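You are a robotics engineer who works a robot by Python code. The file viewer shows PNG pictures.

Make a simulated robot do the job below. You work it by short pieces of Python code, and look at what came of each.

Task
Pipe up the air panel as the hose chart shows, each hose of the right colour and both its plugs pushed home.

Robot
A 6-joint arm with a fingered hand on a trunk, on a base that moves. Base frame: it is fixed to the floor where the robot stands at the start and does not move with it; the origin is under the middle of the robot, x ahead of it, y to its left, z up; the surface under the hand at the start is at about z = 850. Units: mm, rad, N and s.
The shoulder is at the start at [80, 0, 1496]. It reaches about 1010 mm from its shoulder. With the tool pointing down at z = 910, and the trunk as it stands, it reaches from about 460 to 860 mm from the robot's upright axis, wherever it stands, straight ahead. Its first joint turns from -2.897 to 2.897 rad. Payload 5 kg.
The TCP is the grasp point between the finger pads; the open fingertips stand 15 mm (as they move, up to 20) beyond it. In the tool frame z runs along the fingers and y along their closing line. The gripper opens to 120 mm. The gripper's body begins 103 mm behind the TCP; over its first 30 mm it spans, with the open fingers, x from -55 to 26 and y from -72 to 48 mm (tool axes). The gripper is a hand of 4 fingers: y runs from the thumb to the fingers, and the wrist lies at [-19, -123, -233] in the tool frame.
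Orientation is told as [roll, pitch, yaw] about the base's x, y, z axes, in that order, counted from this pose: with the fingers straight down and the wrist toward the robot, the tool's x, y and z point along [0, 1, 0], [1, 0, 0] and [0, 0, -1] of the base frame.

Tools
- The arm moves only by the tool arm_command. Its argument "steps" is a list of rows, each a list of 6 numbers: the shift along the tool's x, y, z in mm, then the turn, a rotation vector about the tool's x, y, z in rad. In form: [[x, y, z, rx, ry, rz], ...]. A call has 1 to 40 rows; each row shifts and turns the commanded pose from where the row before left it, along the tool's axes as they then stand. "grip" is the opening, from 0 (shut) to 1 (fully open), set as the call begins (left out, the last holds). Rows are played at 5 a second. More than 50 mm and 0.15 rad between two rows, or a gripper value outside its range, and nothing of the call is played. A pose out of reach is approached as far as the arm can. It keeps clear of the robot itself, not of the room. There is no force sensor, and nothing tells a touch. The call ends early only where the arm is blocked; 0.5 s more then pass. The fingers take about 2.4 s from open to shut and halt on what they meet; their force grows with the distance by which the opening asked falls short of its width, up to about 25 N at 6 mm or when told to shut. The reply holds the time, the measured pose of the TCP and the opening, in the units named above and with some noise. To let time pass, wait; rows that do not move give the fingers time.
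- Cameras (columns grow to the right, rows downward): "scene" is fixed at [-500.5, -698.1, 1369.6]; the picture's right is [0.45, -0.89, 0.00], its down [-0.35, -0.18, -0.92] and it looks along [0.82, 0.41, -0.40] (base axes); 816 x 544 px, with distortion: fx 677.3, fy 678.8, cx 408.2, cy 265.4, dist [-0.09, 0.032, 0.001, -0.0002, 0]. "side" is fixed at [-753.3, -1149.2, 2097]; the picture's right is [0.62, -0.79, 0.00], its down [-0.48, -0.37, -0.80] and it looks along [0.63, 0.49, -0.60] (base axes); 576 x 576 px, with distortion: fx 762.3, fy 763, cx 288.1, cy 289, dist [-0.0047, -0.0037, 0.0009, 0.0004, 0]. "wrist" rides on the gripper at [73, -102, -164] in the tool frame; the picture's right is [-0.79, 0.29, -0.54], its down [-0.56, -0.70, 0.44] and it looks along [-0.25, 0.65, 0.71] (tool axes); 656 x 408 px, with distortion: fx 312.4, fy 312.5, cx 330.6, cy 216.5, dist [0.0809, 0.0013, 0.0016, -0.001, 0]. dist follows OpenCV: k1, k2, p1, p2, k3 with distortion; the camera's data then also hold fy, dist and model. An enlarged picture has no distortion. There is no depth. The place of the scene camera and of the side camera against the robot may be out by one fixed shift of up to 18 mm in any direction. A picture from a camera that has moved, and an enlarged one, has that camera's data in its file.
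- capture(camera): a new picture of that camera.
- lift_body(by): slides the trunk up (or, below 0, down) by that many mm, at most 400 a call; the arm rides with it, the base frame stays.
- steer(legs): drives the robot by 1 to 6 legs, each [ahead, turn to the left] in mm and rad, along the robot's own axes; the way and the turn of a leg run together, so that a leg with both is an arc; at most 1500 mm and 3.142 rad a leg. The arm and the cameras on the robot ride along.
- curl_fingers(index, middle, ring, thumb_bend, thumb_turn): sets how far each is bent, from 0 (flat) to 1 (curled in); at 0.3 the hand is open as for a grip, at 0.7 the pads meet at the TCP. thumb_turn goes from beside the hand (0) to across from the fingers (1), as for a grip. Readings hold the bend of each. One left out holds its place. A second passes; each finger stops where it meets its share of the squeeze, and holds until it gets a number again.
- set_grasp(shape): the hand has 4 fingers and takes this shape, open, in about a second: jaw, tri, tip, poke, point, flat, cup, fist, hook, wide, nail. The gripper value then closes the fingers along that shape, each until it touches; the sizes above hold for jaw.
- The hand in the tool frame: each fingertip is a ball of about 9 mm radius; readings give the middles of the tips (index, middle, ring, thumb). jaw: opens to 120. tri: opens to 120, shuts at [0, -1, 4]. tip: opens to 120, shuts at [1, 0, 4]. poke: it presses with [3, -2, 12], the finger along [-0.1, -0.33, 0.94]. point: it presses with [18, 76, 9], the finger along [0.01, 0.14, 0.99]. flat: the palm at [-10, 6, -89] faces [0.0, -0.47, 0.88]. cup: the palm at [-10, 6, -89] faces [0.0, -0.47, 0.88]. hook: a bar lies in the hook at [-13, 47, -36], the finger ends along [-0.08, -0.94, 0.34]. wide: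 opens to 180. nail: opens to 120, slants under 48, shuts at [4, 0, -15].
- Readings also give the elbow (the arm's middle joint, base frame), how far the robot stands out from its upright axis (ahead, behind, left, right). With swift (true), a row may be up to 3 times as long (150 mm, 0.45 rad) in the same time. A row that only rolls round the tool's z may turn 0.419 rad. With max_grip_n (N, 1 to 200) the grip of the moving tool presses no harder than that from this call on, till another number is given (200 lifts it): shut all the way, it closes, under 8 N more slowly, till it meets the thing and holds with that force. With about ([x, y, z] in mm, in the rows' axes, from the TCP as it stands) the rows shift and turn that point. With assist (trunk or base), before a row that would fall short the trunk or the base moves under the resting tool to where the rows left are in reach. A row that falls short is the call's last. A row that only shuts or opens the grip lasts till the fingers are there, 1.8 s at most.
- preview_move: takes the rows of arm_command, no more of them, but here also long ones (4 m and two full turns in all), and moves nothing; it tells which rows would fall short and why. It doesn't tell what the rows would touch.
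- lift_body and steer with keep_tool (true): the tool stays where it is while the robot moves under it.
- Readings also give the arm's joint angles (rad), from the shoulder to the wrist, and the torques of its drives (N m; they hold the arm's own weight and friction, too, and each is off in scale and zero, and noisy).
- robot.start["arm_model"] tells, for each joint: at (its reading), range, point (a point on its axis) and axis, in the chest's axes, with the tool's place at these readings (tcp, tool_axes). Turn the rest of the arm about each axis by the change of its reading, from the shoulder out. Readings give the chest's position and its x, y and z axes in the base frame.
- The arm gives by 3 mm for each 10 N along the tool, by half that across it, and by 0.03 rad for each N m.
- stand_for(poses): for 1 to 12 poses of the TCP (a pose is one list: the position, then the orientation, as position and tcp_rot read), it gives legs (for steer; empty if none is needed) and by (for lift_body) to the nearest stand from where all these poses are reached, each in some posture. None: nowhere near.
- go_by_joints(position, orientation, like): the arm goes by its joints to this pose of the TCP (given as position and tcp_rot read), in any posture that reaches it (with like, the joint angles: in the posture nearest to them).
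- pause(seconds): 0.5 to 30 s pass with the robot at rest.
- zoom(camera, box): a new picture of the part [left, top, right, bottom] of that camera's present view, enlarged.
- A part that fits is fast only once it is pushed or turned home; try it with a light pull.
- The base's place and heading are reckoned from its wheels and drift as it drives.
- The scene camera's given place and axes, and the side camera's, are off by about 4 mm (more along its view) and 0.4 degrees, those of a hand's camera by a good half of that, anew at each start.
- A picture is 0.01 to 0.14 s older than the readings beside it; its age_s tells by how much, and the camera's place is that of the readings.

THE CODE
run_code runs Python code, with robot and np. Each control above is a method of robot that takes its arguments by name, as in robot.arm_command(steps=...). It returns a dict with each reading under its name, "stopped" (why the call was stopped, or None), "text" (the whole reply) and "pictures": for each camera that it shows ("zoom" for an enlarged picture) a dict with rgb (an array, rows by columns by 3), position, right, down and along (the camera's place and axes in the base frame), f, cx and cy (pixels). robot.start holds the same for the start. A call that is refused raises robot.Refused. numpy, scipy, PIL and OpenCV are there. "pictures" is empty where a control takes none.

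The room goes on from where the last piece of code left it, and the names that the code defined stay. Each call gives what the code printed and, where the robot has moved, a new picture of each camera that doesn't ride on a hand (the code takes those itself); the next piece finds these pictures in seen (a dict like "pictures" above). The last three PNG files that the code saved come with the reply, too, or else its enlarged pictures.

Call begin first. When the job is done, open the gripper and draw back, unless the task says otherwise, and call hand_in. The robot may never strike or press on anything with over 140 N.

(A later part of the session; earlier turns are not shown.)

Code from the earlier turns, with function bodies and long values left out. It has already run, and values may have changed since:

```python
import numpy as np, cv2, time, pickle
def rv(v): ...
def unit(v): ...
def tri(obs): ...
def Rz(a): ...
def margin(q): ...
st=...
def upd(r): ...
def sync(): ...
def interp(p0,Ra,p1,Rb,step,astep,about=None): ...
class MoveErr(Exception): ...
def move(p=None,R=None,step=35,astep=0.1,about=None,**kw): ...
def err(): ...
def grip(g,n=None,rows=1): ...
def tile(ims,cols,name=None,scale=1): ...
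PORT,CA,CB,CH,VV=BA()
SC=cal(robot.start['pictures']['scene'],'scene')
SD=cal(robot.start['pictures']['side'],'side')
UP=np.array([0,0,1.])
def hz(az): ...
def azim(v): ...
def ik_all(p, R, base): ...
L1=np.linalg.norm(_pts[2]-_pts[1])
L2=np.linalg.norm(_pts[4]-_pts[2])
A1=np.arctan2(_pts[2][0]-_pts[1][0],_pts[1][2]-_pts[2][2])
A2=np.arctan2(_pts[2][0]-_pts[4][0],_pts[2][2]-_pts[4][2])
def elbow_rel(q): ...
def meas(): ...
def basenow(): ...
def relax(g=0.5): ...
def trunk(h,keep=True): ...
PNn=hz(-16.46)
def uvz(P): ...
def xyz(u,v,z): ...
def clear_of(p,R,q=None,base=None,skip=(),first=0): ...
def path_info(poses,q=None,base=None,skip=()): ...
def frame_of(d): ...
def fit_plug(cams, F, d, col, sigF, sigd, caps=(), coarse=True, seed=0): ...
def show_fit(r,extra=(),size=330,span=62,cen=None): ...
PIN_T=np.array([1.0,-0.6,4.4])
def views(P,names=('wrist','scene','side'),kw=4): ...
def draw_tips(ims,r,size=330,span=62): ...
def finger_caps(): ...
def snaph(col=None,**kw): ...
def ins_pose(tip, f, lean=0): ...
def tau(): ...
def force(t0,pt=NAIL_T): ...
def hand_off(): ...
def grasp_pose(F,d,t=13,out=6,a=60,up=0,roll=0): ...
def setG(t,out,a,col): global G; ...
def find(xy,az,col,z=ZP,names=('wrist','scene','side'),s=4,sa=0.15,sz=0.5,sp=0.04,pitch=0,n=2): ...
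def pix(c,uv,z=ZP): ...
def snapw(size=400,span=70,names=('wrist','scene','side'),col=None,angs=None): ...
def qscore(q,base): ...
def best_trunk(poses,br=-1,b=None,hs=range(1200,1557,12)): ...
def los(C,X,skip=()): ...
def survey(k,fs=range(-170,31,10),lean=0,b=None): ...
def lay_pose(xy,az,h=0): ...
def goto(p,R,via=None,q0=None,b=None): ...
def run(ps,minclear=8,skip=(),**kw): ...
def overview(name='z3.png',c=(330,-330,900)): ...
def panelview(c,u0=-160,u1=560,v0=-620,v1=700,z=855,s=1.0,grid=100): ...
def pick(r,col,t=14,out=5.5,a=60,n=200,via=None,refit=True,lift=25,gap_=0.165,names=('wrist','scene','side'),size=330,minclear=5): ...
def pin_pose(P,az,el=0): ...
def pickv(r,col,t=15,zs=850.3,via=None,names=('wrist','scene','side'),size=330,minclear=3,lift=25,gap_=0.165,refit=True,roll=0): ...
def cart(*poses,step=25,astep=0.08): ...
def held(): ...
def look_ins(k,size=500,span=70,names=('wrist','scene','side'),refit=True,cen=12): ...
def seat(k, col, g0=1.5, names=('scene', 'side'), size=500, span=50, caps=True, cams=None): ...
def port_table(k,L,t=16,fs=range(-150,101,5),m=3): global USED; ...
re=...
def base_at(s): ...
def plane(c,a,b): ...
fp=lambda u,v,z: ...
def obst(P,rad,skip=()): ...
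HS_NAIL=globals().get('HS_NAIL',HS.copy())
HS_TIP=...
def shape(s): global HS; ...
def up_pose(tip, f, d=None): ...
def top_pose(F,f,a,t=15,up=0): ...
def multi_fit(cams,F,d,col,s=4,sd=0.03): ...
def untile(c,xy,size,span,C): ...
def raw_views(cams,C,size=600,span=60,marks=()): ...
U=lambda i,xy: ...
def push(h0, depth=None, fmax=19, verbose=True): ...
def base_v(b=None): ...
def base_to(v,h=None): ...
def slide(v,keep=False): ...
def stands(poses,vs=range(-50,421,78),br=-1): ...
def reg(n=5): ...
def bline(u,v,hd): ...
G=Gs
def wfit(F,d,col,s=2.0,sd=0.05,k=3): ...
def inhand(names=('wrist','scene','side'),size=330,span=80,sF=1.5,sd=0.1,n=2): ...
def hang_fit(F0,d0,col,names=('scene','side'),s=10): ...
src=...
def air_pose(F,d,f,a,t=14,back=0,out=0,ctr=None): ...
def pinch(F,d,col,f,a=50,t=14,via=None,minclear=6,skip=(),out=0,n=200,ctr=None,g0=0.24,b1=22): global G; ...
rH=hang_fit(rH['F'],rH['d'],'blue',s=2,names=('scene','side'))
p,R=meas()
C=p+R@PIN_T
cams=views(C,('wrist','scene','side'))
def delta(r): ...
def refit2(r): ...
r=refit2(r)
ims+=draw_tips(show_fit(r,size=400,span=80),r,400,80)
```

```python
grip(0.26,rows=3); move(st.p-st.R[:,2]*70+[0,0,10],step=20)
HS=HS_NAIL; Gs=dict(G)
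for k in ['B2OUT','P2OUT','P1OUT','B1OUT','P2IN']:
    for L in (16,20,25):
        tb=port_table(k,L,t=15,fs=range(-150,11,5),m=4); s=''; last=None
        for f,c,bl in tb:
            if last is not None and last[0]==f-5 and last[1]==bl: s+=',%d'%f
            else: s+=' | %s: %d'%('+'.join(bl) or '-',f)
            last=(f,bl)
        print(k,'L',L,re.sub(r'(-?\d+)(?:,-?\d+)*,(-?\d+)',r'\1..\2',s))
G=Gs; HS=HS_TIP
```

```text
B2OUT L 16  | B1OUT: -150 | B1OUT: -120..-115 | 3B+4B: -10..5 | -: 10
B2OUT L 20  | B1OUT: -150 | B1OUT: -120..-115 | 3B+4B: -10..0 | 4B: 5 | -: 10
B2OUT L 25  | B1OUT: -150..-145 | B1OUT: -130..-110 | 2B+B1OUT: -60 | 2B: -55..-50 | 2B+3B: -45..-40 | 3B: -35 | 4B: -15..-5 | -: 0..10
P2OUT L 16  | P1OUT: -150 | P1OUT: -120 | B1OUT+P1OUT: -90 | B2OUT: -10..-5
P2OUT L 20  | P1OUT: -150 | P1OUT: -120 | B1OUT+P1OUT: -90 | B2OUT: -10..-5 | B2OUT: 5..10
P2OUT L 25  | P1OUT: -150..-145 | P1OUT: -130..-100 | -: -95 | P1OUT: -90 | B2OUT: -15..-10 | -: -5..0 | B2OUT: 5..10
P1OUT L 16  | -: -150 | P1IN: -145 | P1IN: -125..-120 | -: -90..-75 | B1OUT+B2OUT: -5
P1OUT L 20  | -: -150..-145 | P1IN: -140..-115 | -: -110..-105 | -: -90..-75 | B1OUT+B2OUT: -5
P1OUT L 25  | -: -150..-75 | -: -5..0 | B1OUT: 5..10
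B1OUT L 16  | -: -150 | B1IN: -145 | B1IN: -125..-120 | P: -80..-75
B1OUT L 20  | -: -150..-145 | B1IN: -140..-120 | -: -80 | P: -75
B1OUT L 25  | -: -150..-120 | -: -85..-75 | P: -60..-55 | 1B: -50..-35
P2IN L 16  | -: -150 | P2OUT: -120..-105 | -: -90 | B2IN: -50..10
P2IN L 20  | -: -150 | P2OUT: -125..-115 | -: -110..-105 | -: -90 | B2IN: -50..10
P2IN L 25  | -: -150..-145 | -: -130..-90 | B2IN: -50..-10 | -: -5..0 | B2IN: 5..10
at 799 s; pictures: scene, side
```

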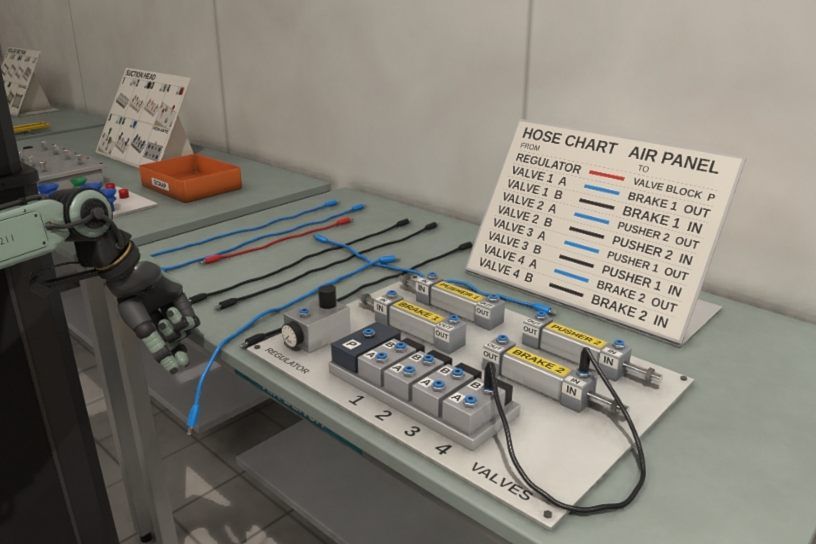

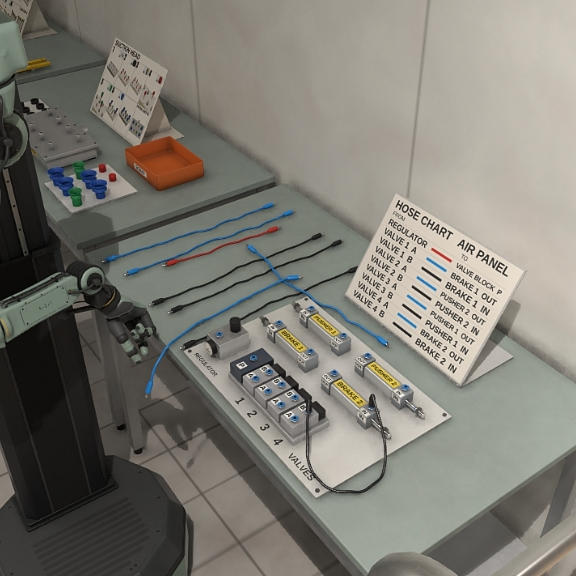

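```python
move(st.p+[0,0,60],step=20); shape('jaw'); grip(0.24,rows=6); print(st.r['fingertips'],st.r['gripper_width']); upd(robot.pause(seconds=2))
src='''
HS_JAW=np.r_[[[8,16,5,9.5],[0,-16,4,9.5],[8,28,-15,11],[0,-27,-19,11],[8,42,-45,12],[0,-42,-58,14],[0,-36,-88,19],[5,38,-88,17],[-14,16,5,9.5],[-14,28,-15,11],[-36,12,0,9.5],[-37,26,-19,11],[-40,30,-90,15]],HS_NAIL[13:20],[[-14,42,-45,12],[-38,40,-48,12],[0,-35,-38,12]]]
JAW_T=np.array([-3,0,4.5])
def shape(s):
    global HS
    upd(robot.set_grasp(shape=s)); HS={'nail':HS_NAIL,'jaw':HS_JAW}.get(s,HS_TIP)
_fc0=globals().get('_fc0',finger_caps)
def finger_caps():
    if st.r['shape']!='jaw': return _fc0()
    p,R=meas(); ft=np.array(st.r['fingertips']); C=[]
    for i in ft[:3]: C+=[(i,i+[0,10,-18],9.8),(i+[0,10,-18],[i[0],42,-45],11.5),([i[0],42,-45],[i[0],36,-88],12)]
    t=ft[3]; C+=[(t,t+[0,-10,-25],10.2),(t+[0,-10,-25],[0,-38,-60],13),([0,-38,-60],[0,-33,-95],18),([-15,20,-100],[-19,-60,-150],40),([-19,-60,-150],[-19,-123,-233],45)]
    return [(p+R@np.array(a,float),p+R@np.array(b,float),r) for a,b,r in C]
'''
exec(src); open('libR.py','w').write(src); HS=HS_JAW
rH=hang_fit(rH['F']+[5,-8,-8],rH['d'],'blue',s=6); tile(show_fit(rH,size=330,span=90),2,'z1.png')
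for f in (-60,-45,-30,-15):
    for a in (25,35):
        ps=[air_pose(rH['F'],rH['d'],f,a,back=k,ctr=JAW_T) for k in (0,60)]; print(f,a,clear_of(*ps[0]),stands(ps,vs=(140,220,300,380)))
```

```text
[[7.9, 23.1, 4.5], [-14.3, 24.5, 5.1], [-34.6, 24.3, 0.0], [0.7, -24.3, 4.6]] 28.2
[105.8  -29.22 758.5 ] [-162.18  257.13  758.5 ] [-0.47  0.1  -0.88] [(173, 178), (145, 156)]
-60 25 (-11.5, 'table', 12) v140 0.45@1550 | v220 0.57@1526 | v300 0.46@1502 | v380 0.19@1430
-60 35 (0.5, 'table', 21) v140 0.27@1550 | v220 0.47@1550 | v300 0.58@1550 | v380 0.32@1478
-45 25 (-4.6, 'table', 12) v140 0.53@1502 | v220 0.52@1502 | v300 0.33@1454 | v380 0.10@1550
-45 35 (7.9, 'table', 21) v140 0.39@1550 | v220 0.62@1550 | v300 0.44@1502 | v380 0.10@1406
-30 25 (3.8, 'table', 12) v140 0.50@1478 | v220 0.40@1478 | v300 0.21@1454 | v380 0.10@1550
-30 35 (17.1, 'table', 21) v140 0.59@1526 | v220 0.50@1526 | v300 0.25@1430 | v380 -0.00@1550
-15 25 (12.7, 'table', 12) v140 0.41@1478 | v220 0.30@1502 | v300 0.20@1550 | v380 0.13@1550
-15 35 (25.9, 'table', 11) v140 0.50@1478 | v220 0.35@1454 | v300 0.12@1550 | v380 0.05@1550
at 807 s; pictures: scene, side, z1.png
```

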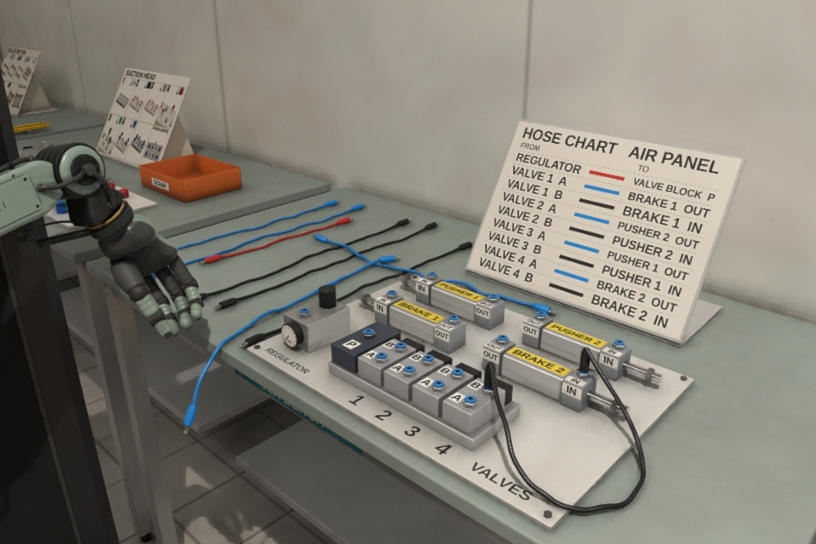

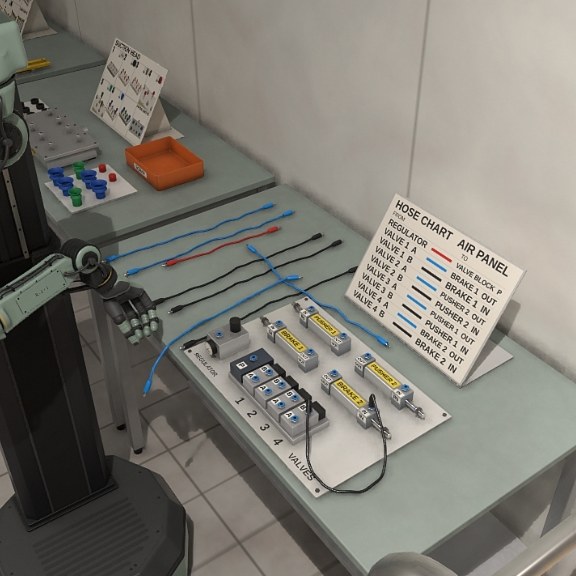

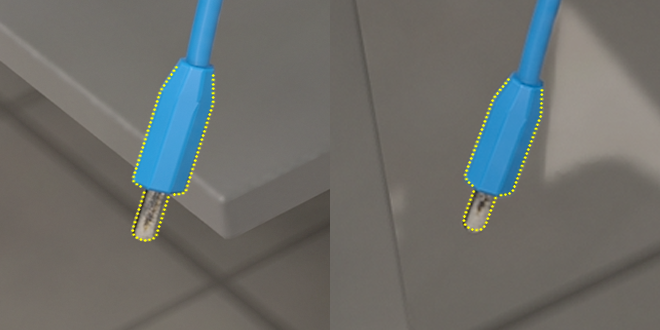

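```python
move(st.p+[0,0,50],step=25); slide(240,keep=True); trunk(1502)
ap=lambda F,b:air_pose(F,rH['d'],-30,35,14,b,0,JAW_T)
run(goto(*ap(rH['F'],45),via=[ap(rH['F']-15*PNn,110)]),8); sync(); move(*ap(rH['F'],22),step=12)
r=wfit(rH['F'],rH['d'],'blue'); print(r['F']-rH['F'],r['q'])
F=rH['F']+(r['F']-12*r['d'])-(rH['F']-12*rH['d']); relax(0.6); move(*ap(F,0),step=8); upd(robot.pause(seconds=1))
p,R=meas(); G=dict(F=R.T@(rH['F']-p),d=R.T@rH['d'],col='blue'); print(G)
ims=inhand(size=500); r=G['r']; print('axis at pinch',G['F']-14*G['d']); tile(draw_tips(ims,r,500,80),3,'z1.png')
```

```text
[-75.3, 91.8, -1.892] None 
{'ok': True, 'n': 12, 'q': array([-1.29, -0.48,  0.  ,  2.01,  0.49, -1.45, -1.72]), 'jump': 0.14, 'clear': (23.8, 'table', 11, 11), 'score': 0.13}
[-0.48 -1.99 -0.2 ] [(107, 110)]
{'F': array([ 6.65,  2.8 , 14.8 ]), 'd': array([ 0.57, -0.  ,  0.82]), 'col': 'blue'}
G [ 6.15  1.07 13.23] a 34.5 yaw -0.8 [(128, 135), (42, 64), (26, 36)] w 28.2
axis at pinch [-1.77  1.27  1.7 ]
at 816 s; pictures: scene, side, z1.png
```

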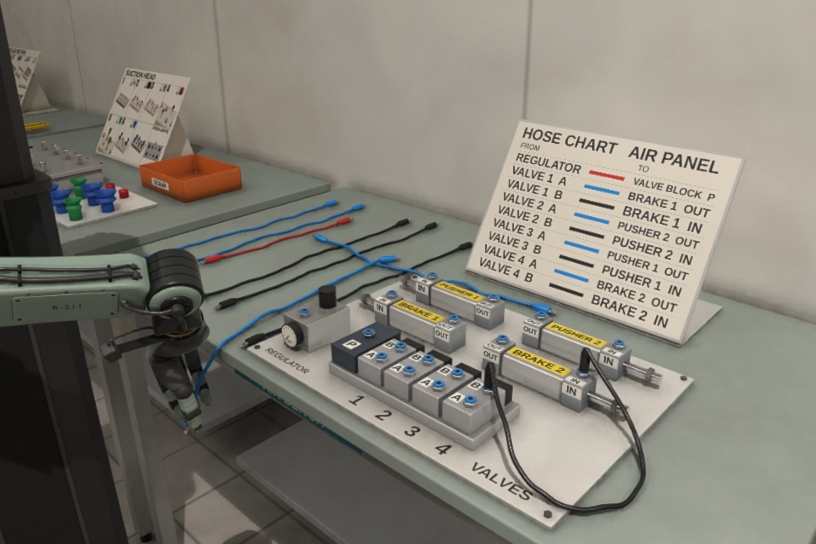

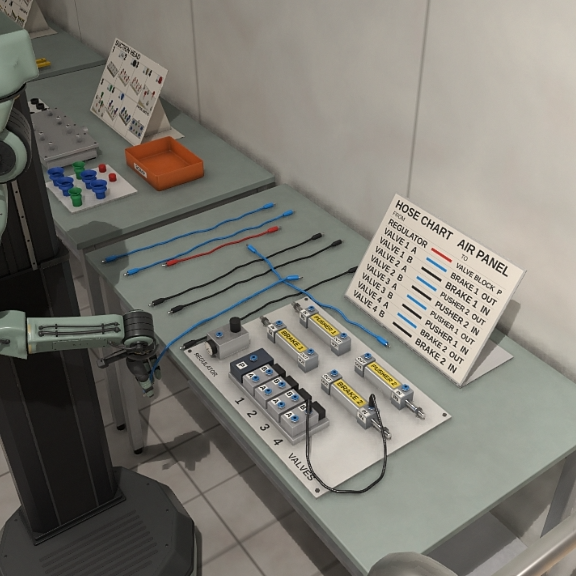

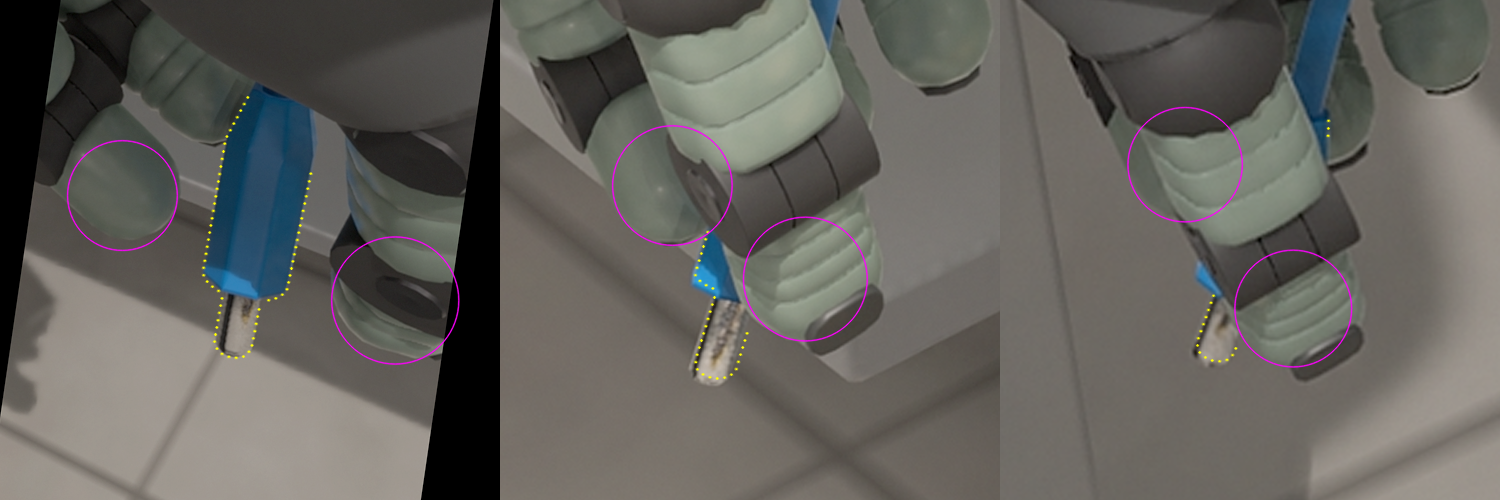

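```python
sh=np.array([1.3,0,-1.5]); move(st.p+st.R@sh); G['F']=G['F']-sh
grip(0,n=5,rows=10); print(st.r['gripper_width'],st.r['fingertips']); ims=inhand(size=400)
grip(0,n=15,rows=6); print(st.r['gripper_width'],st.r['fingertips']); inhand()
upd(robot.pause(seconds=5)); print(st.r['gripper_width'],st.r['fingertips']); ims+=inhand(size=400)
tile(ims,3,'z1.png')
```

```text
3.5 [[7.6, 10.8, 5.1], [-15.4, 12.0, 5.1], [-34.5, 5.8, 0.2], [0.3, -13.0, 4.1]]
G [ 3.58  0.5  16.45] a 30.0 yaw -1.9 [(63, 68), (43, 64), (36, 56)] w 3.5
3.4 [[7.6, 10.8, 5.1], [-14.7, 10.9, 3.1], [-34.5, 5.8, 0.2], [0.8, -12.2, 2.7]]
G [ 2.4   0.69 16.46] a 25.7 yaw -5.2 [(50, 61), (33, 62), (38, 60)] w 3.4
3.4 [[7.6, 10.8, 5.1], [-14.7, 10.9, 3.1], [-34.5, 5.8, 0.2], [0.8, -12.2, 2.7]]
G [ 2.33 -0.4  15.9 ] a 25.9 yaw -7.3 [(48, 65), (36, 61), (36, 62)] w 3.4
at 826 s; pictures: scene, side, z1.png
```

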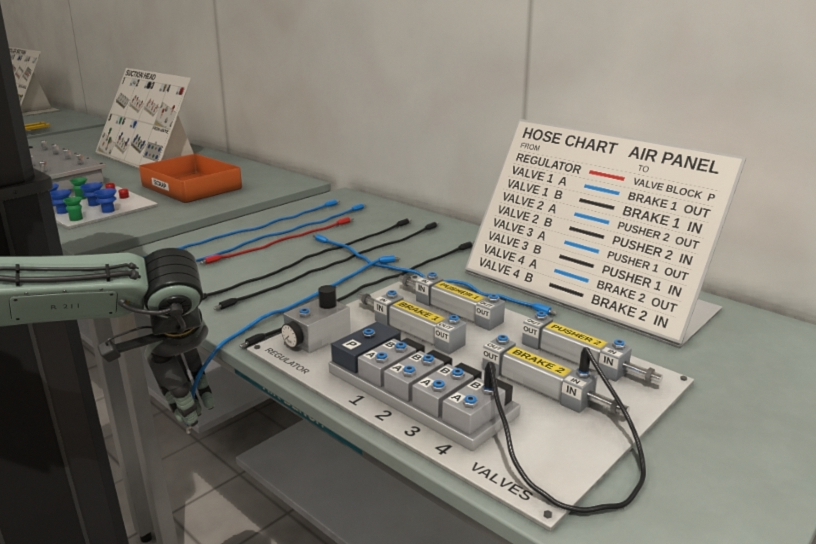

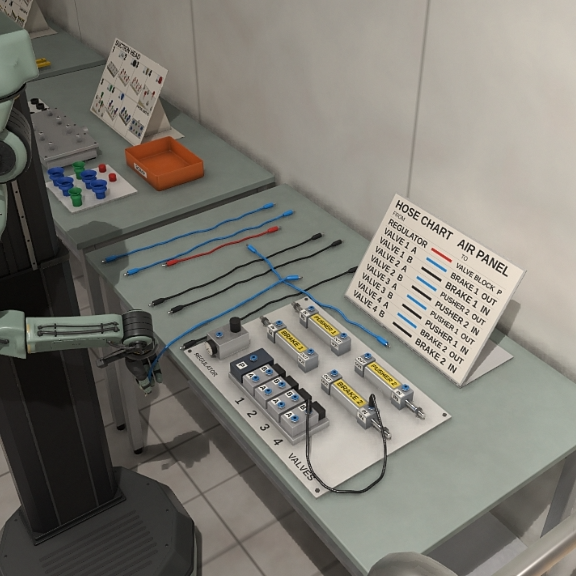

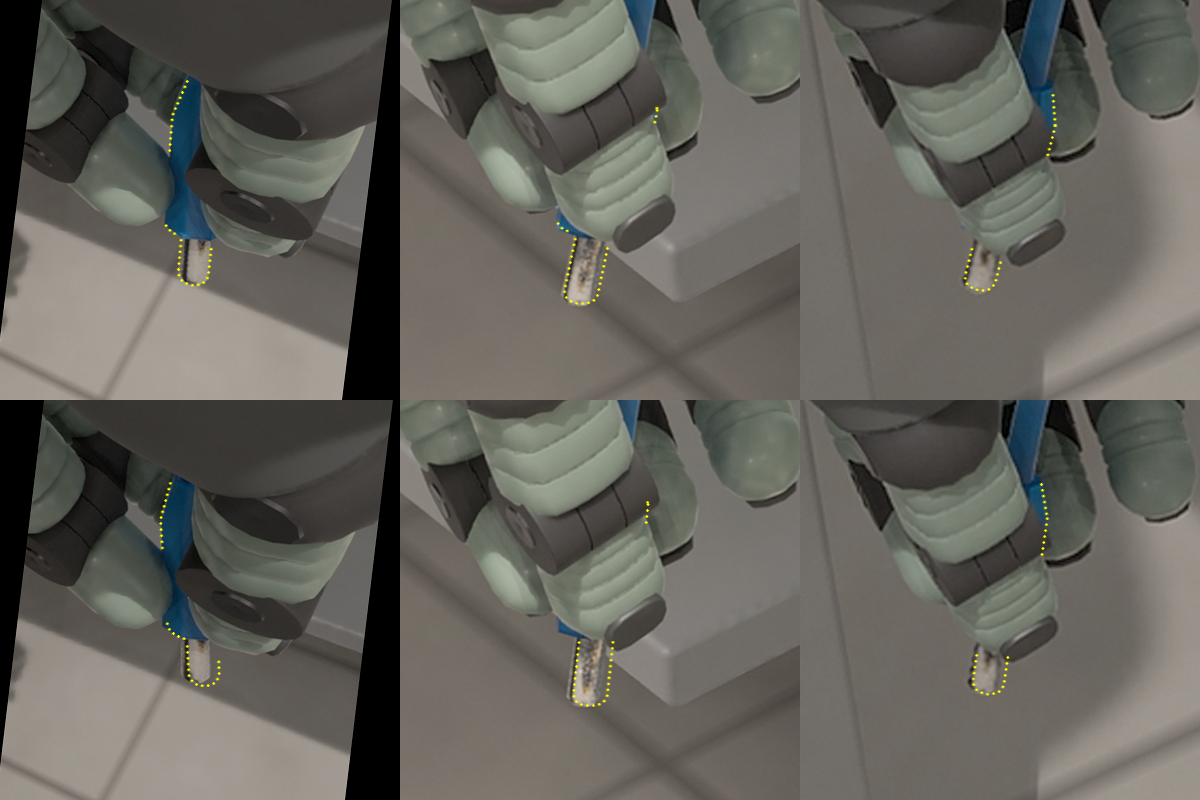

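```python
run(interp(st.p,st.R,st.p+[0,0,140]-5*PNn,st.R,20,0.1),8); held(); trunk(1556)
for f in (-125,-106,-30,-16,0):
    ps=[up_pose(PORT['B2OUT']+[0,0,h],f) for h in (-24,70)]; print(f,clear_of(*up_pose(PORT['B2OUT']-[0,0,14],f),skip=('B2OUT',)),stands(ps,vs=(60,150,240,330)))
ps=cart(up_pose(xyz(-150,220,960),-45),up_pose(xyz(-100,130,1020),-45),step=22)
run(ps,15); held(); print(st.r['gripper_width']); inhand()
overview(c=xyz(100,200,900))
```

```text
{'ok': True, 'n': 8, 'q': array([-1.23, -0.48,  0.  ,  2.3 ,  0.49, -1.74, -1.64]), 'jump': 0.06, 'clear': (18.9, 'table', 21, 0), 'score': 0.14}
-125 (7.5, 'box10', 1) v60 0.21@1550 | v150 0.31@1430 | v240 0.40@1550 | v330 0.47@1550
-106 (7.2, 'box10', 0) v60 0.27@1550 | v150 0.34@1406 | v240 0.42@1454 | v330 0.46@1550
-30 (7.5, 'box10', 1) v60 0.45@1550 | v150 0.35@1550 | v240 0.30@1550 | v330 0.21@1502
-16 (7.2, 'box10', 0) v60 0.28@1550 | v150 0.20@1550 | v240 0.17@1550 | v330 0.02@1454
0 (7.2, 'box10', 0) v60 0.11@1550 | v150 0.06@1550 | v240 -0.03@1502 | v330 -0.18@1382
{'ok': True, 'n': 13, 'q': array([-0.55, -0.32,  0.  ,  2.28,  0.94, -1.87, -1.9 ]), 'jump': 0.1, 'clear': (80.5, 'table', 10, 0), 'score': -0.43}
Traceback (most recent call last):
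  File "code146", line 5, in <module>
    run(ps,15); held(); print(st.r['gripper_width']); inhand()
    ~~~^^^^^^^
MoveErr: would fall short: row 4, 5, 6, 7, 8, 9, 10, 11, 12, 13 (row 4: the arm would meet the robot's body; short by 9.0 mm and 0.052 rad; the last pose is in reach with the trunk moved by -50.0 mm; with assist the robot looks for a place from which the rows are in reach)
fingertips at the last pose, as now bent (base frame): [[128.0, -162.0, 1043.0], [141.0, -175.0, 1053.0], [147.0, -193.0, 1066.0], [115.0, -181.0, 1046.0]]
at 829 s; pictures: scene, side
```

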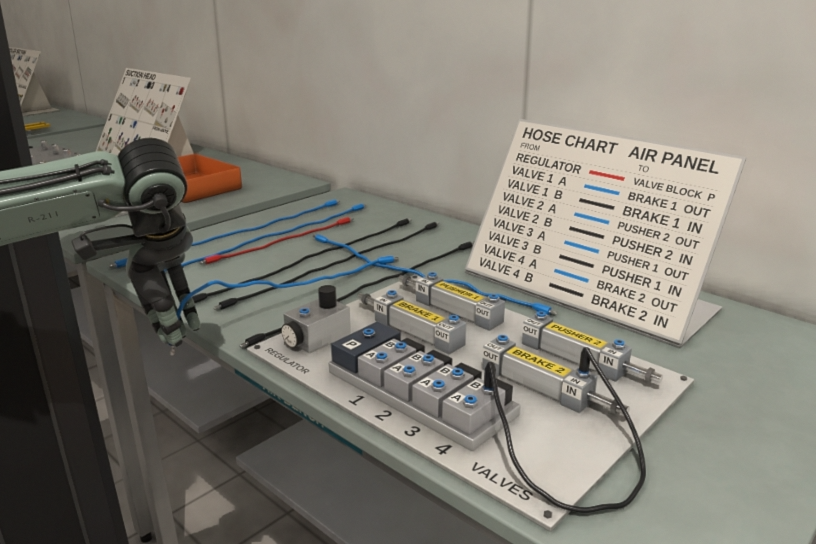

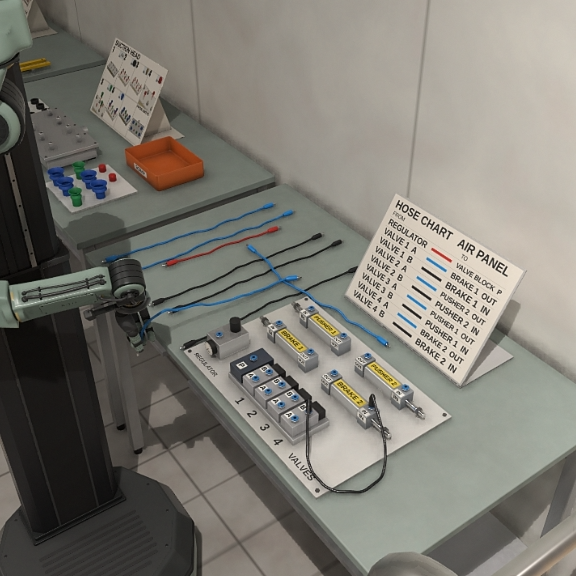

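```python
src='''
def cur_f():
    d=st.R@unit(G['d']); x=st.R@unit(np.cross([0,1,0],unit(G['d']))); y=st.R[:,1]; return azim(y)-90
def route(pts,f_end,posef=None,f0=None,fr=(-200,40),br=-1,step=45,minc=12,skip=(),b=None):
    # choose the hand's azimuth along a path of tip positions so that the worst arm posture is best
    posef=posef or up_pose; b=basenow() if b is None else b; tip0=st.p+st.R@(G['F']+14.1*unit(G['d'])); P=[tip0]
    for q in pts:
        n=int(np.ceil(np.linalg.norm(q-P[-1])/step)); P+=[P[-1]+(q-P[-1])*(i+1)/n for i in range(n)]
    f0=cur_f() if f0 is None else f0; f0=(f0-fr[0])%360+fr[0]
    fs=f_end+10*np.arange(np.ceil((fr[0]-f_end)/10),(fr[1]-f_end)/10); S=np.zeros((len(P),len(fs)))
    for i,q in enumerate(P):
        for j,f in enumerate(fs):
            p,R=posef(q,f); c=[x for x in ik_all(p,R,b) if np.sign(x[5])==br]; s=min(qscore(c[0],b),0.25) if c else -9
            if s>-0.1 and i>0 and i<len(P)-1: s=min(s,(clear_of(p,R,c[0],b,skip)[0]-minc)/50+0.1)
            S[i,j]=s
    cost=np.where(np.abs(fs-f0)<=5.01,0,1e6); bk=[]
    for i in range(1,len(P)):
        M=cost[None,:]+np.where(np.abs(fs[:,None]-fs[None,:])<=30.1,0.01*((fs[:,None]-fs[None,:])/10)**2,1e6); bk.append(M.argmin(1)); cost=M.min(1)+np.exp(np.minimum((0.25-S[i])*18,12))
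    j=int(np.argmin(np.abs(fs-f_end))); js=[j]
    for x in bk[::-1]: js.append(x[js[-1]])
    js=js[::-1]; print('route f',[int(fs[j]) for j in js],'min %.2f'%min(S[i,j] for i,j in enumerate(js) if i>0))
    return cart(*[posef(q,fs[j]) for q,j in list(zip(P,js))[1:]],step=24,astep=0.09)
'''
exec(src); open('libS.py','w').write(src)
inhand(); print(cur_f())
ps=route([xyz(-130,290,930),xyz(-20,250,990),xyz(120,60,990),PORT['B2OUT']+[0,0,60]],-88); print(path_info(ps))
```

```text
G [ 3.09 -0.1  16.04] a 26.3 yaw -5.6 [(51, 66), (47, 84), (40, 63)] w 3.9
-30.09557700696682
route f [-28, -58, -78, -88, -98, -98, -98, -98, -98, -98, -98, -98, -98, -98, -98, -88] min 0.25
{'ok': True, 'n': 38, 'q': array([-0.92,  0.22,  0.  ,  1.57,  0.44, -1.04, -1.2 ]), 'margin': 0.29, 'jump': 0.73, 'clear': (63.9, 'box4', 0, 21), 'sing': 0.56, 'score': 0.14}
at 829 s; pictures: 1464_zoom.png, 1465_zoom.png, 1466_zoom.png
```

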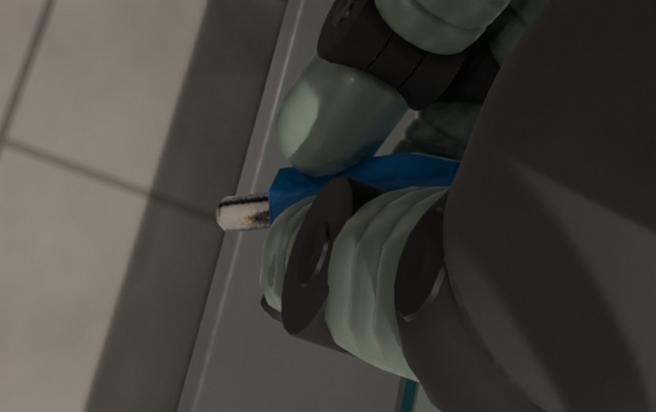

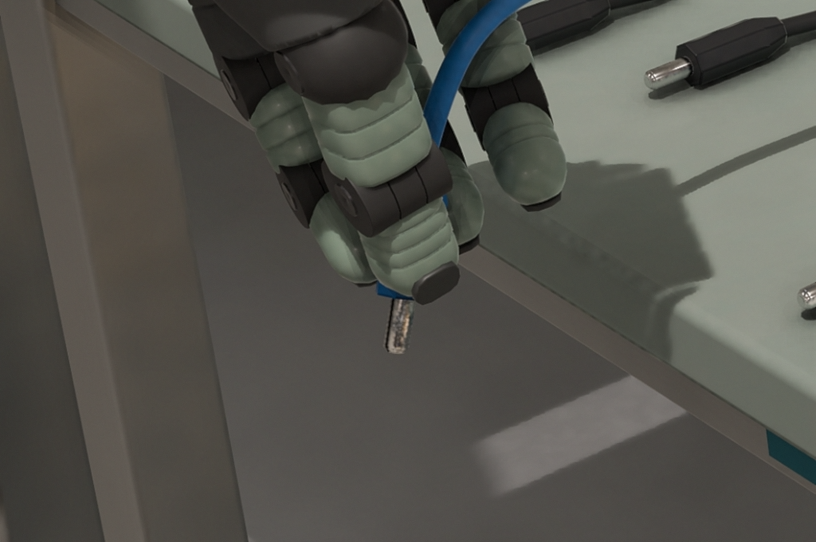

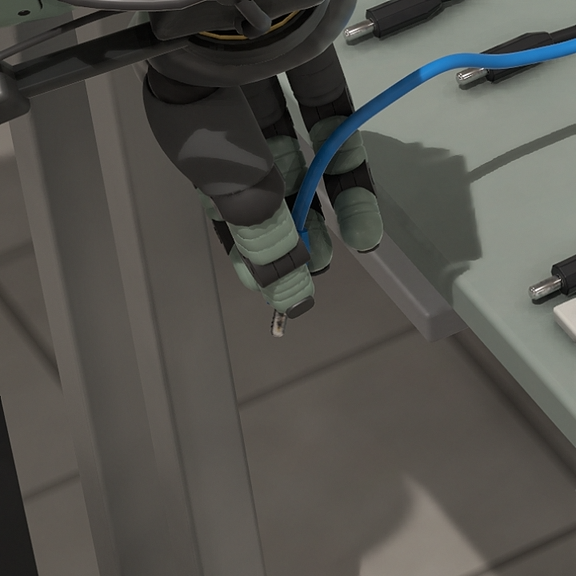

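```python
src='''
def qscore(q,base):
    e=elbow_rel(q); col=np.hypot(e[0]+100,max(abs(e[1])-70,0))-122
    E=Rz(base[2])@e+[base[0],base[1],base[3]]; u=uvz(E)[0]
    eb=max((E[2]-75-990)/200,(-u-190)/200)
    rho=L1*np.sin(q[1]+A1)+L2*np.sin(q[1]+A1+q[3]-A1-A2)
    return min(margin(q)-0.03,abs(q[5])-0.2,col/200,eb,q[3]-0.35,(rho-80)/300)
'''
exec(src); open('libT.py','w').write(src)
ps=route([xyz(-110,275,925),xyz(-20,250,990),xyz(120,60,990),PORT['B2OUT']+[0,0,60]],-88)
run(ps,12); held(); reg(); ims=inhand(size=400); tile(ims,3,'z1.png'); overview(c=xyz(200,100,900))
```

```text
route f [-28, -48, -48, -48, -78, -98, -98, -98, -98, -98, -98, -98, -98, -98, -98, -88] min 0.03
{'ok': True, 'n': 40, 'q': array([-0.92,  0.22,  0.  ,  1.57,  0.44, -1.04, -1.2 ]), 'jump': 0.24, 'clear': (63.9, 'box4', 0, 23), 'score': 0.03}
reg [ 319.96 -442.24  998.3 ] [-0.19  0.55  0.96  0.24  1.23  0.93] 0.05
T [0.76 5.56 0.  ] 13.7
G [ 2.07  1.17 17.05] a 24.6 yaw -6.9 [(65, 67), (92, 109), (73, 82)] w 3.3
at 838 s; pictures: scene, side, z1.png, z3.png
```

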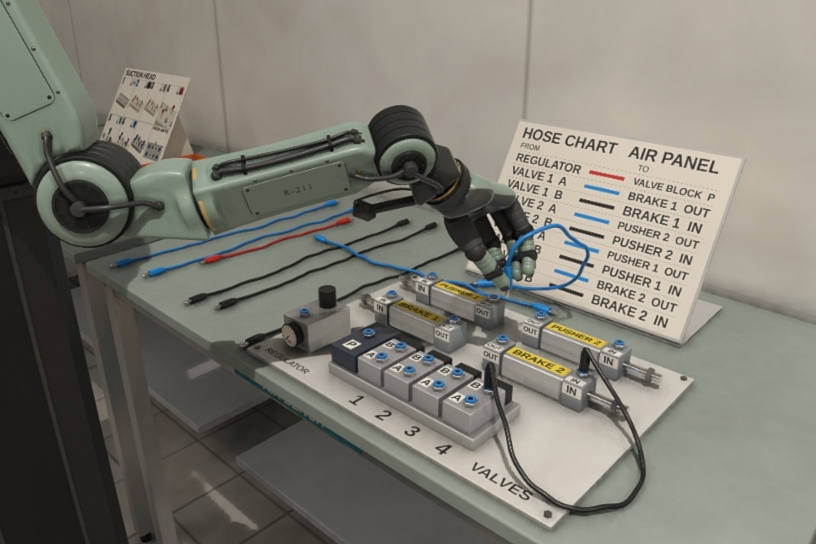

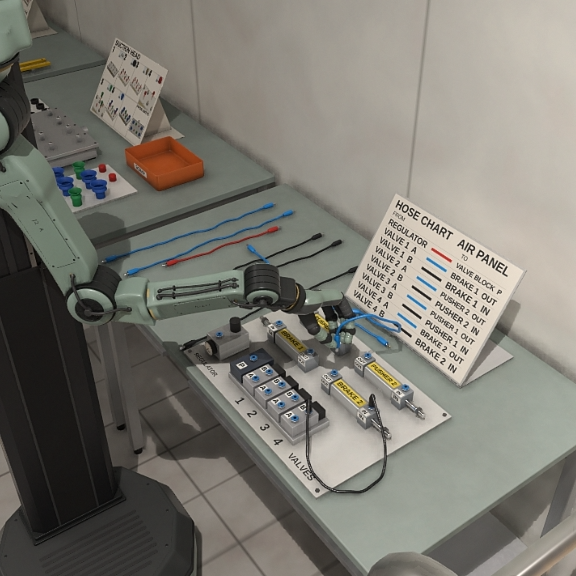

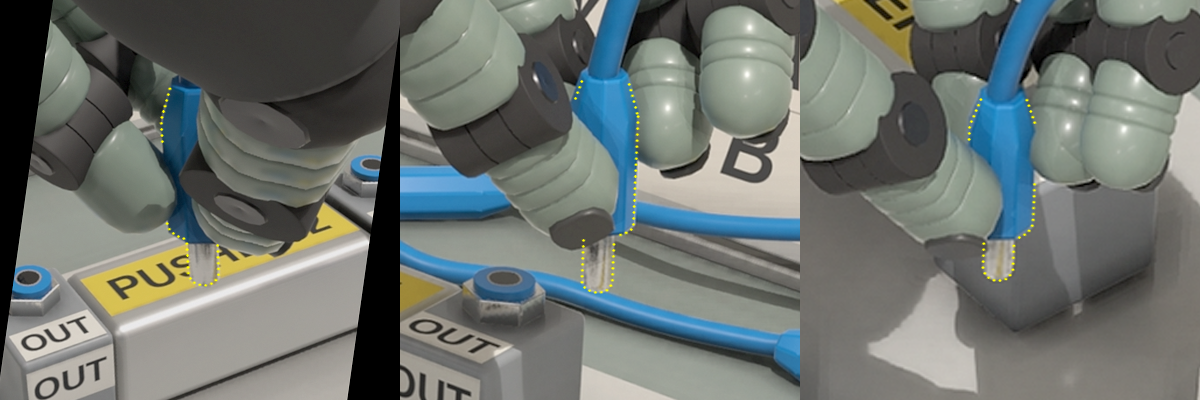

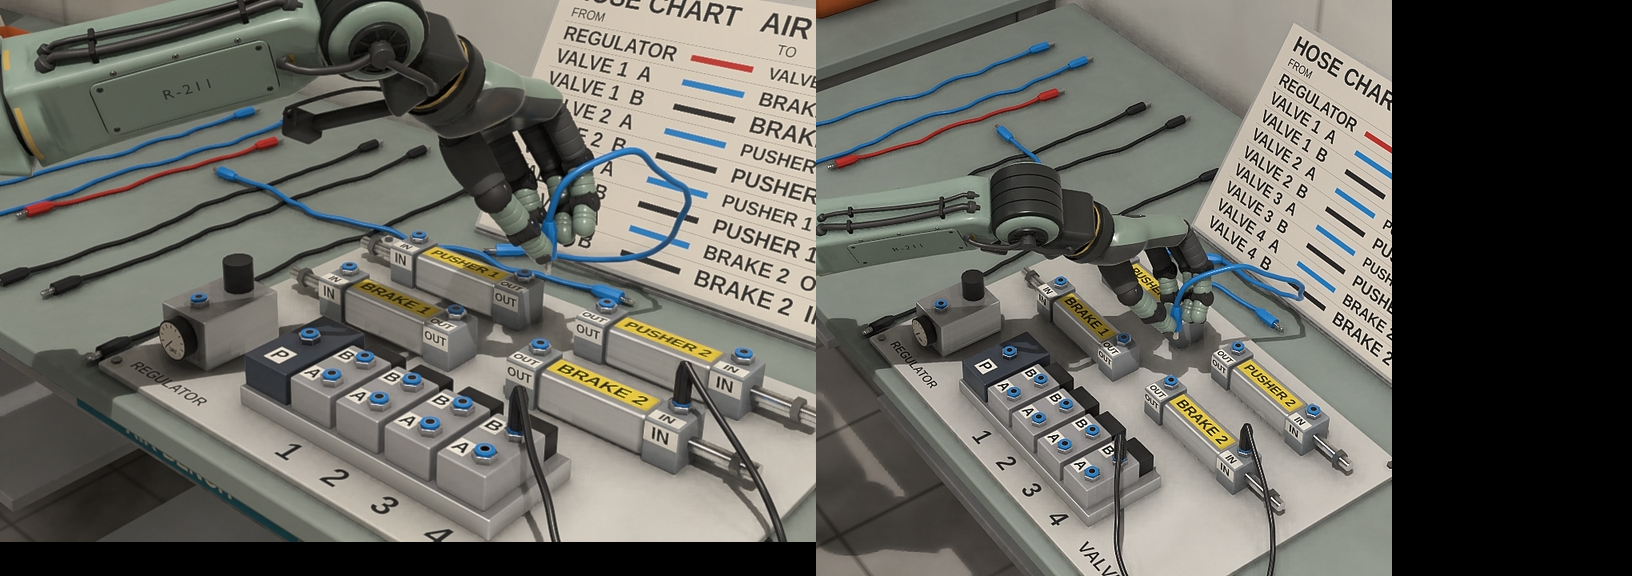

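```python
src='''
def lean_pose(tip,f,lean=0):
    p,R=up_pose(tip,f); R=rv(np.cross(hz(f),UP)*np.radians(lean))@R
    return np.asarray(tip,float)-R@(G['F']+14.1*unit(G['d'])),R
def hi_pose(tip,f): return lean_pose(tip,f,float(np.clip((tip[2]-1020)/250,0,1))*28)
'''
exec(src); open('libU.py','w').write(src)
print(lean_pose(xyz(0,0,1000),-106,20)[1][:,2],up_pose(xyz(0,0,1000),-106)[1][:,2])
slide(350,keep=True)
ps=route([xyz(170,-40,1150),xyz(150,-60,1300)],-108,hi_pose); run(ps,12); held(); upd(robot.pause(seconds=1))
overview(c=xyz(150,-100,1050))
```

```text
[-0.09 -0.7  -0.71] [-0.01 -0.43 -0.9 ]
[-66.7, 112.6, -1.884] None 
route f [-88, -98, -98, -108, -108, -108, -108, -108, -108, -108] min 0.25
{'ok': True, 'n': 19, 'q': array([-1.23,  0.4 ,  0.  ,  2.21, -0.35, -1.5 , -0.86]), 'jump': 0.15, 'clear': (93.8, 'B2OUT', 0, 0), 'score': 0.33}
at 845 s; pictures: scene, side, z3.png
```

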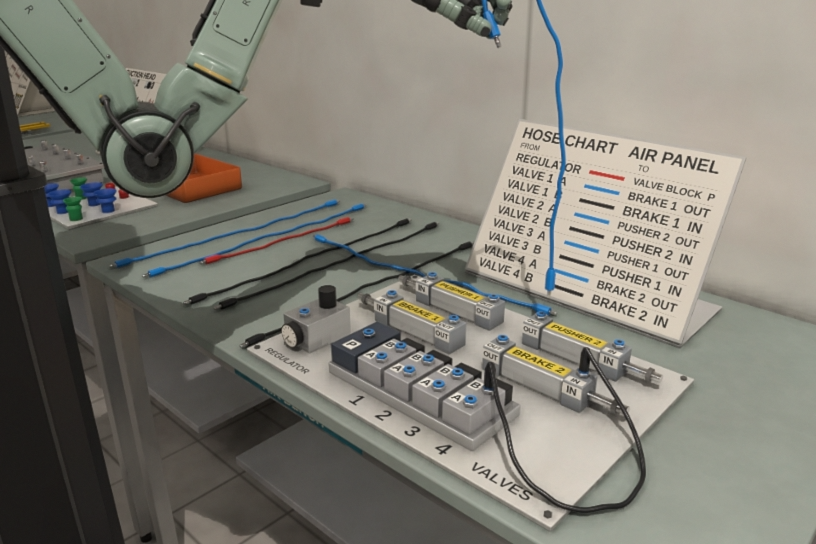

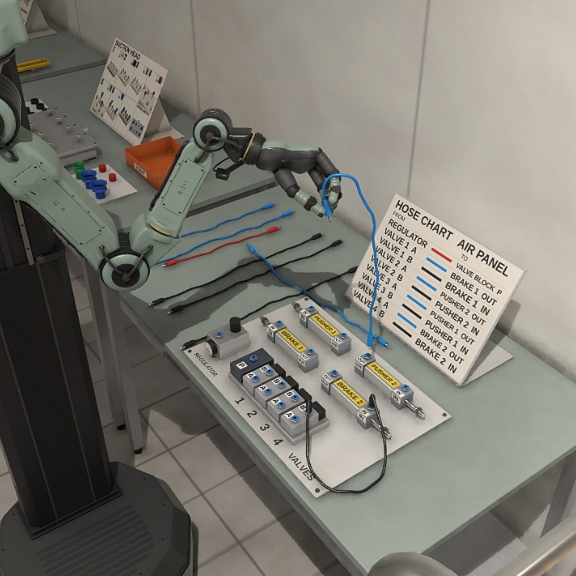

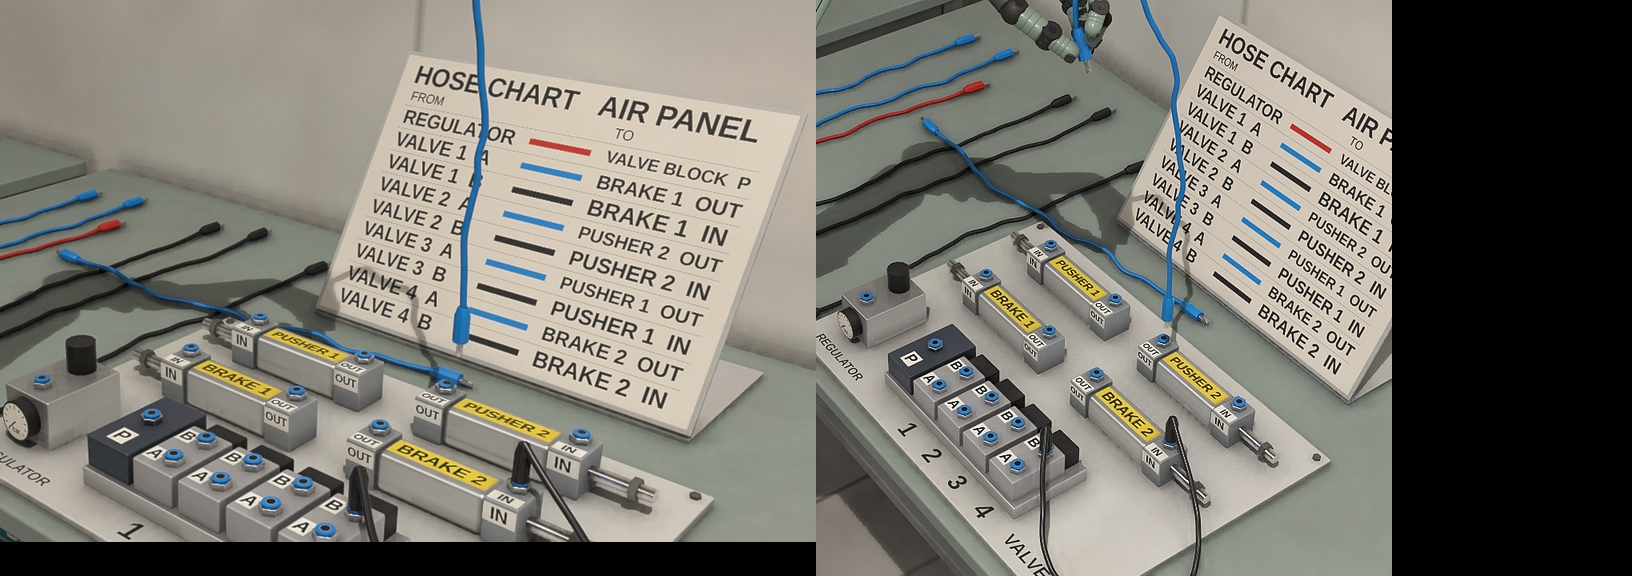

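```python
Lw,e=tri([(SC,(551,281)),(SD,(371.5,341))]); print(uvz(Lw),e)
ps=route([xyz(0,-170,1310),xyz(-140,-240,1300),xyz(-150,-235,1130)],-138,hi_pose); run(ps,12); held(); upd(robot.pause(seconds=1.5))
overview(c=xyz(0,-250,930))
```

```text
[ 249.7  -100.99  969.59] [0.89 0.89]
route f [-108, -118, -128, -138, -148, -158, -158, -158, -158, -158, -158, -158, -148, -138] min 0.25
{'ok': True, 'n': 28, 'q': array([-0.49,  0.07,  0.  ,  2.2 , -0.04, -1.3 , -0.77]), 'jump': 0.11, 'clear': (256.3, 'box3', 23, 0), 'score': 0.28}
at 854 s; pictures: scene, side, z3.png
```

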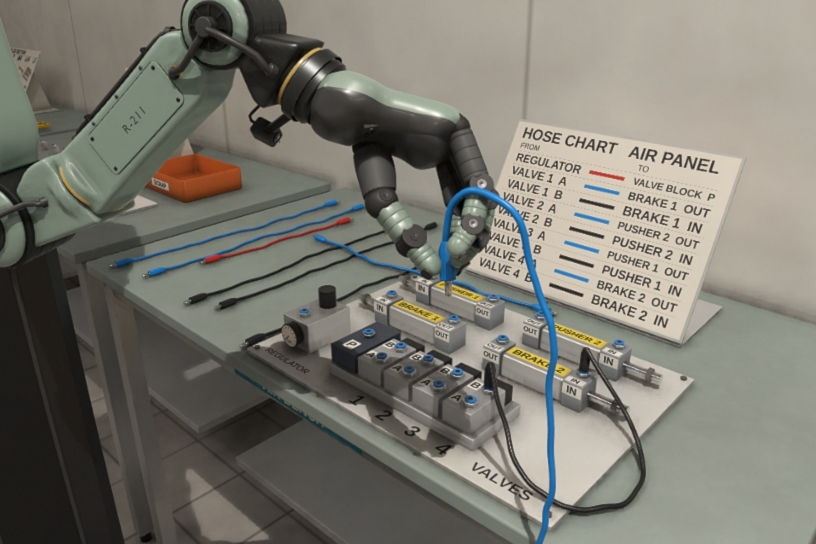

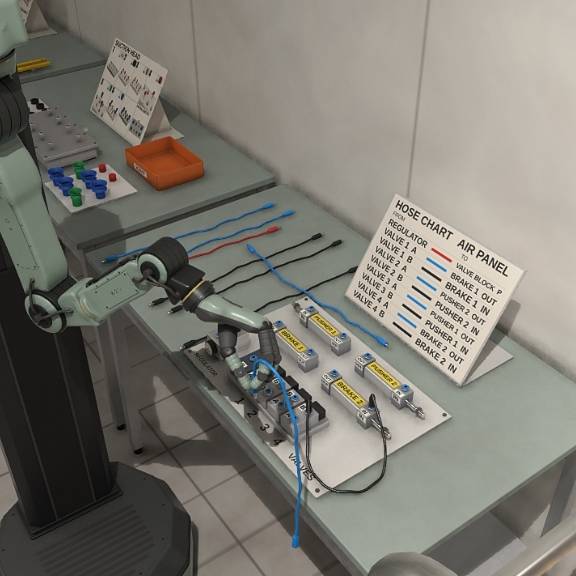

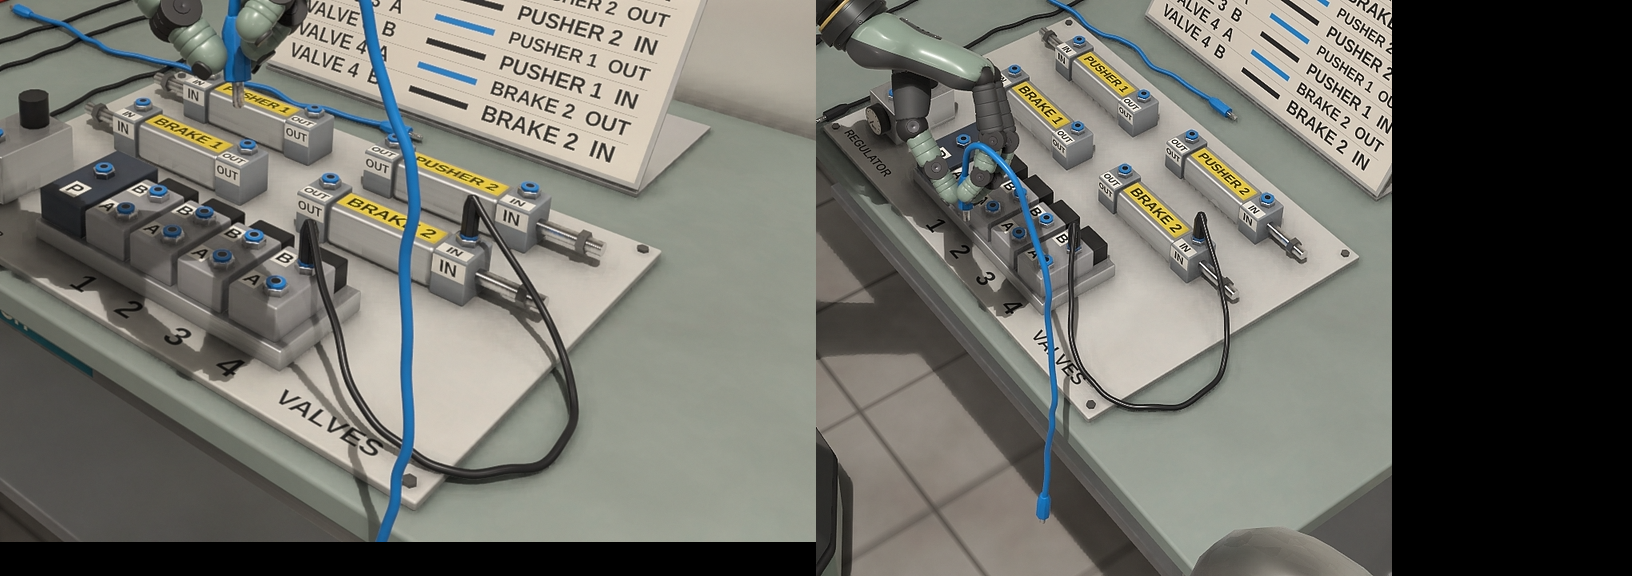

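```python
ps=route([xyz(-110,-215,1030),xyz(0,-165,1000),xyz(100,-110,980),PORT['B2OUT']+[0,0,50]],-108,hi_pose); run(ps,12); held(); reg(); inhand()
move(*up_pose(PORT['B2OUT']+[0,0,20]-err()[:3],-108),about=G['F'],step=12)
r,ims=look_ins('B2OUT',span=90,cen=25); tile(ims,3,'z2.png'); print(G['F'],G['d'])
```

```text
route f [-138, -138, -138, -138, -138, -138, -138, -138, -138, -128, -118, -108] min 0.25
{'ok': True, 'n': 22, 'q': array([-0.99,  0.21,  0.  ,  1.55,  0.12, -0.9 , -0.73]), 'jump': 0.11, 'clear': (56.2, '4B', 1, 14), 'score': 0.36}
reg [ 318.29 -440.24  988.  ] [ 2.49 -9.44  0.58 -0.09 -1.79 -1.43] 0.91
T [0.41 3.58 0.  ] 14.3
G [-1.69  4.41 17.65] a 12.8 yaw -4.1 [(36, 40), (93, 102), (55, 84)] w 3.2
tip-port [-1.59 -1.86 20.43] d [-0.03 -0.06 -1.  ] [(21, 24), (94, 97), (57, 78)] {'t': 32.9, 'out': 11.0, 'a': 9.4, 'yaw': -4.6} w 1.9
[-1.8   2.51 18.7 ] [ 0.16 -0.08  0.98]
at 870 s; pictures: scene, side, z2.png
```

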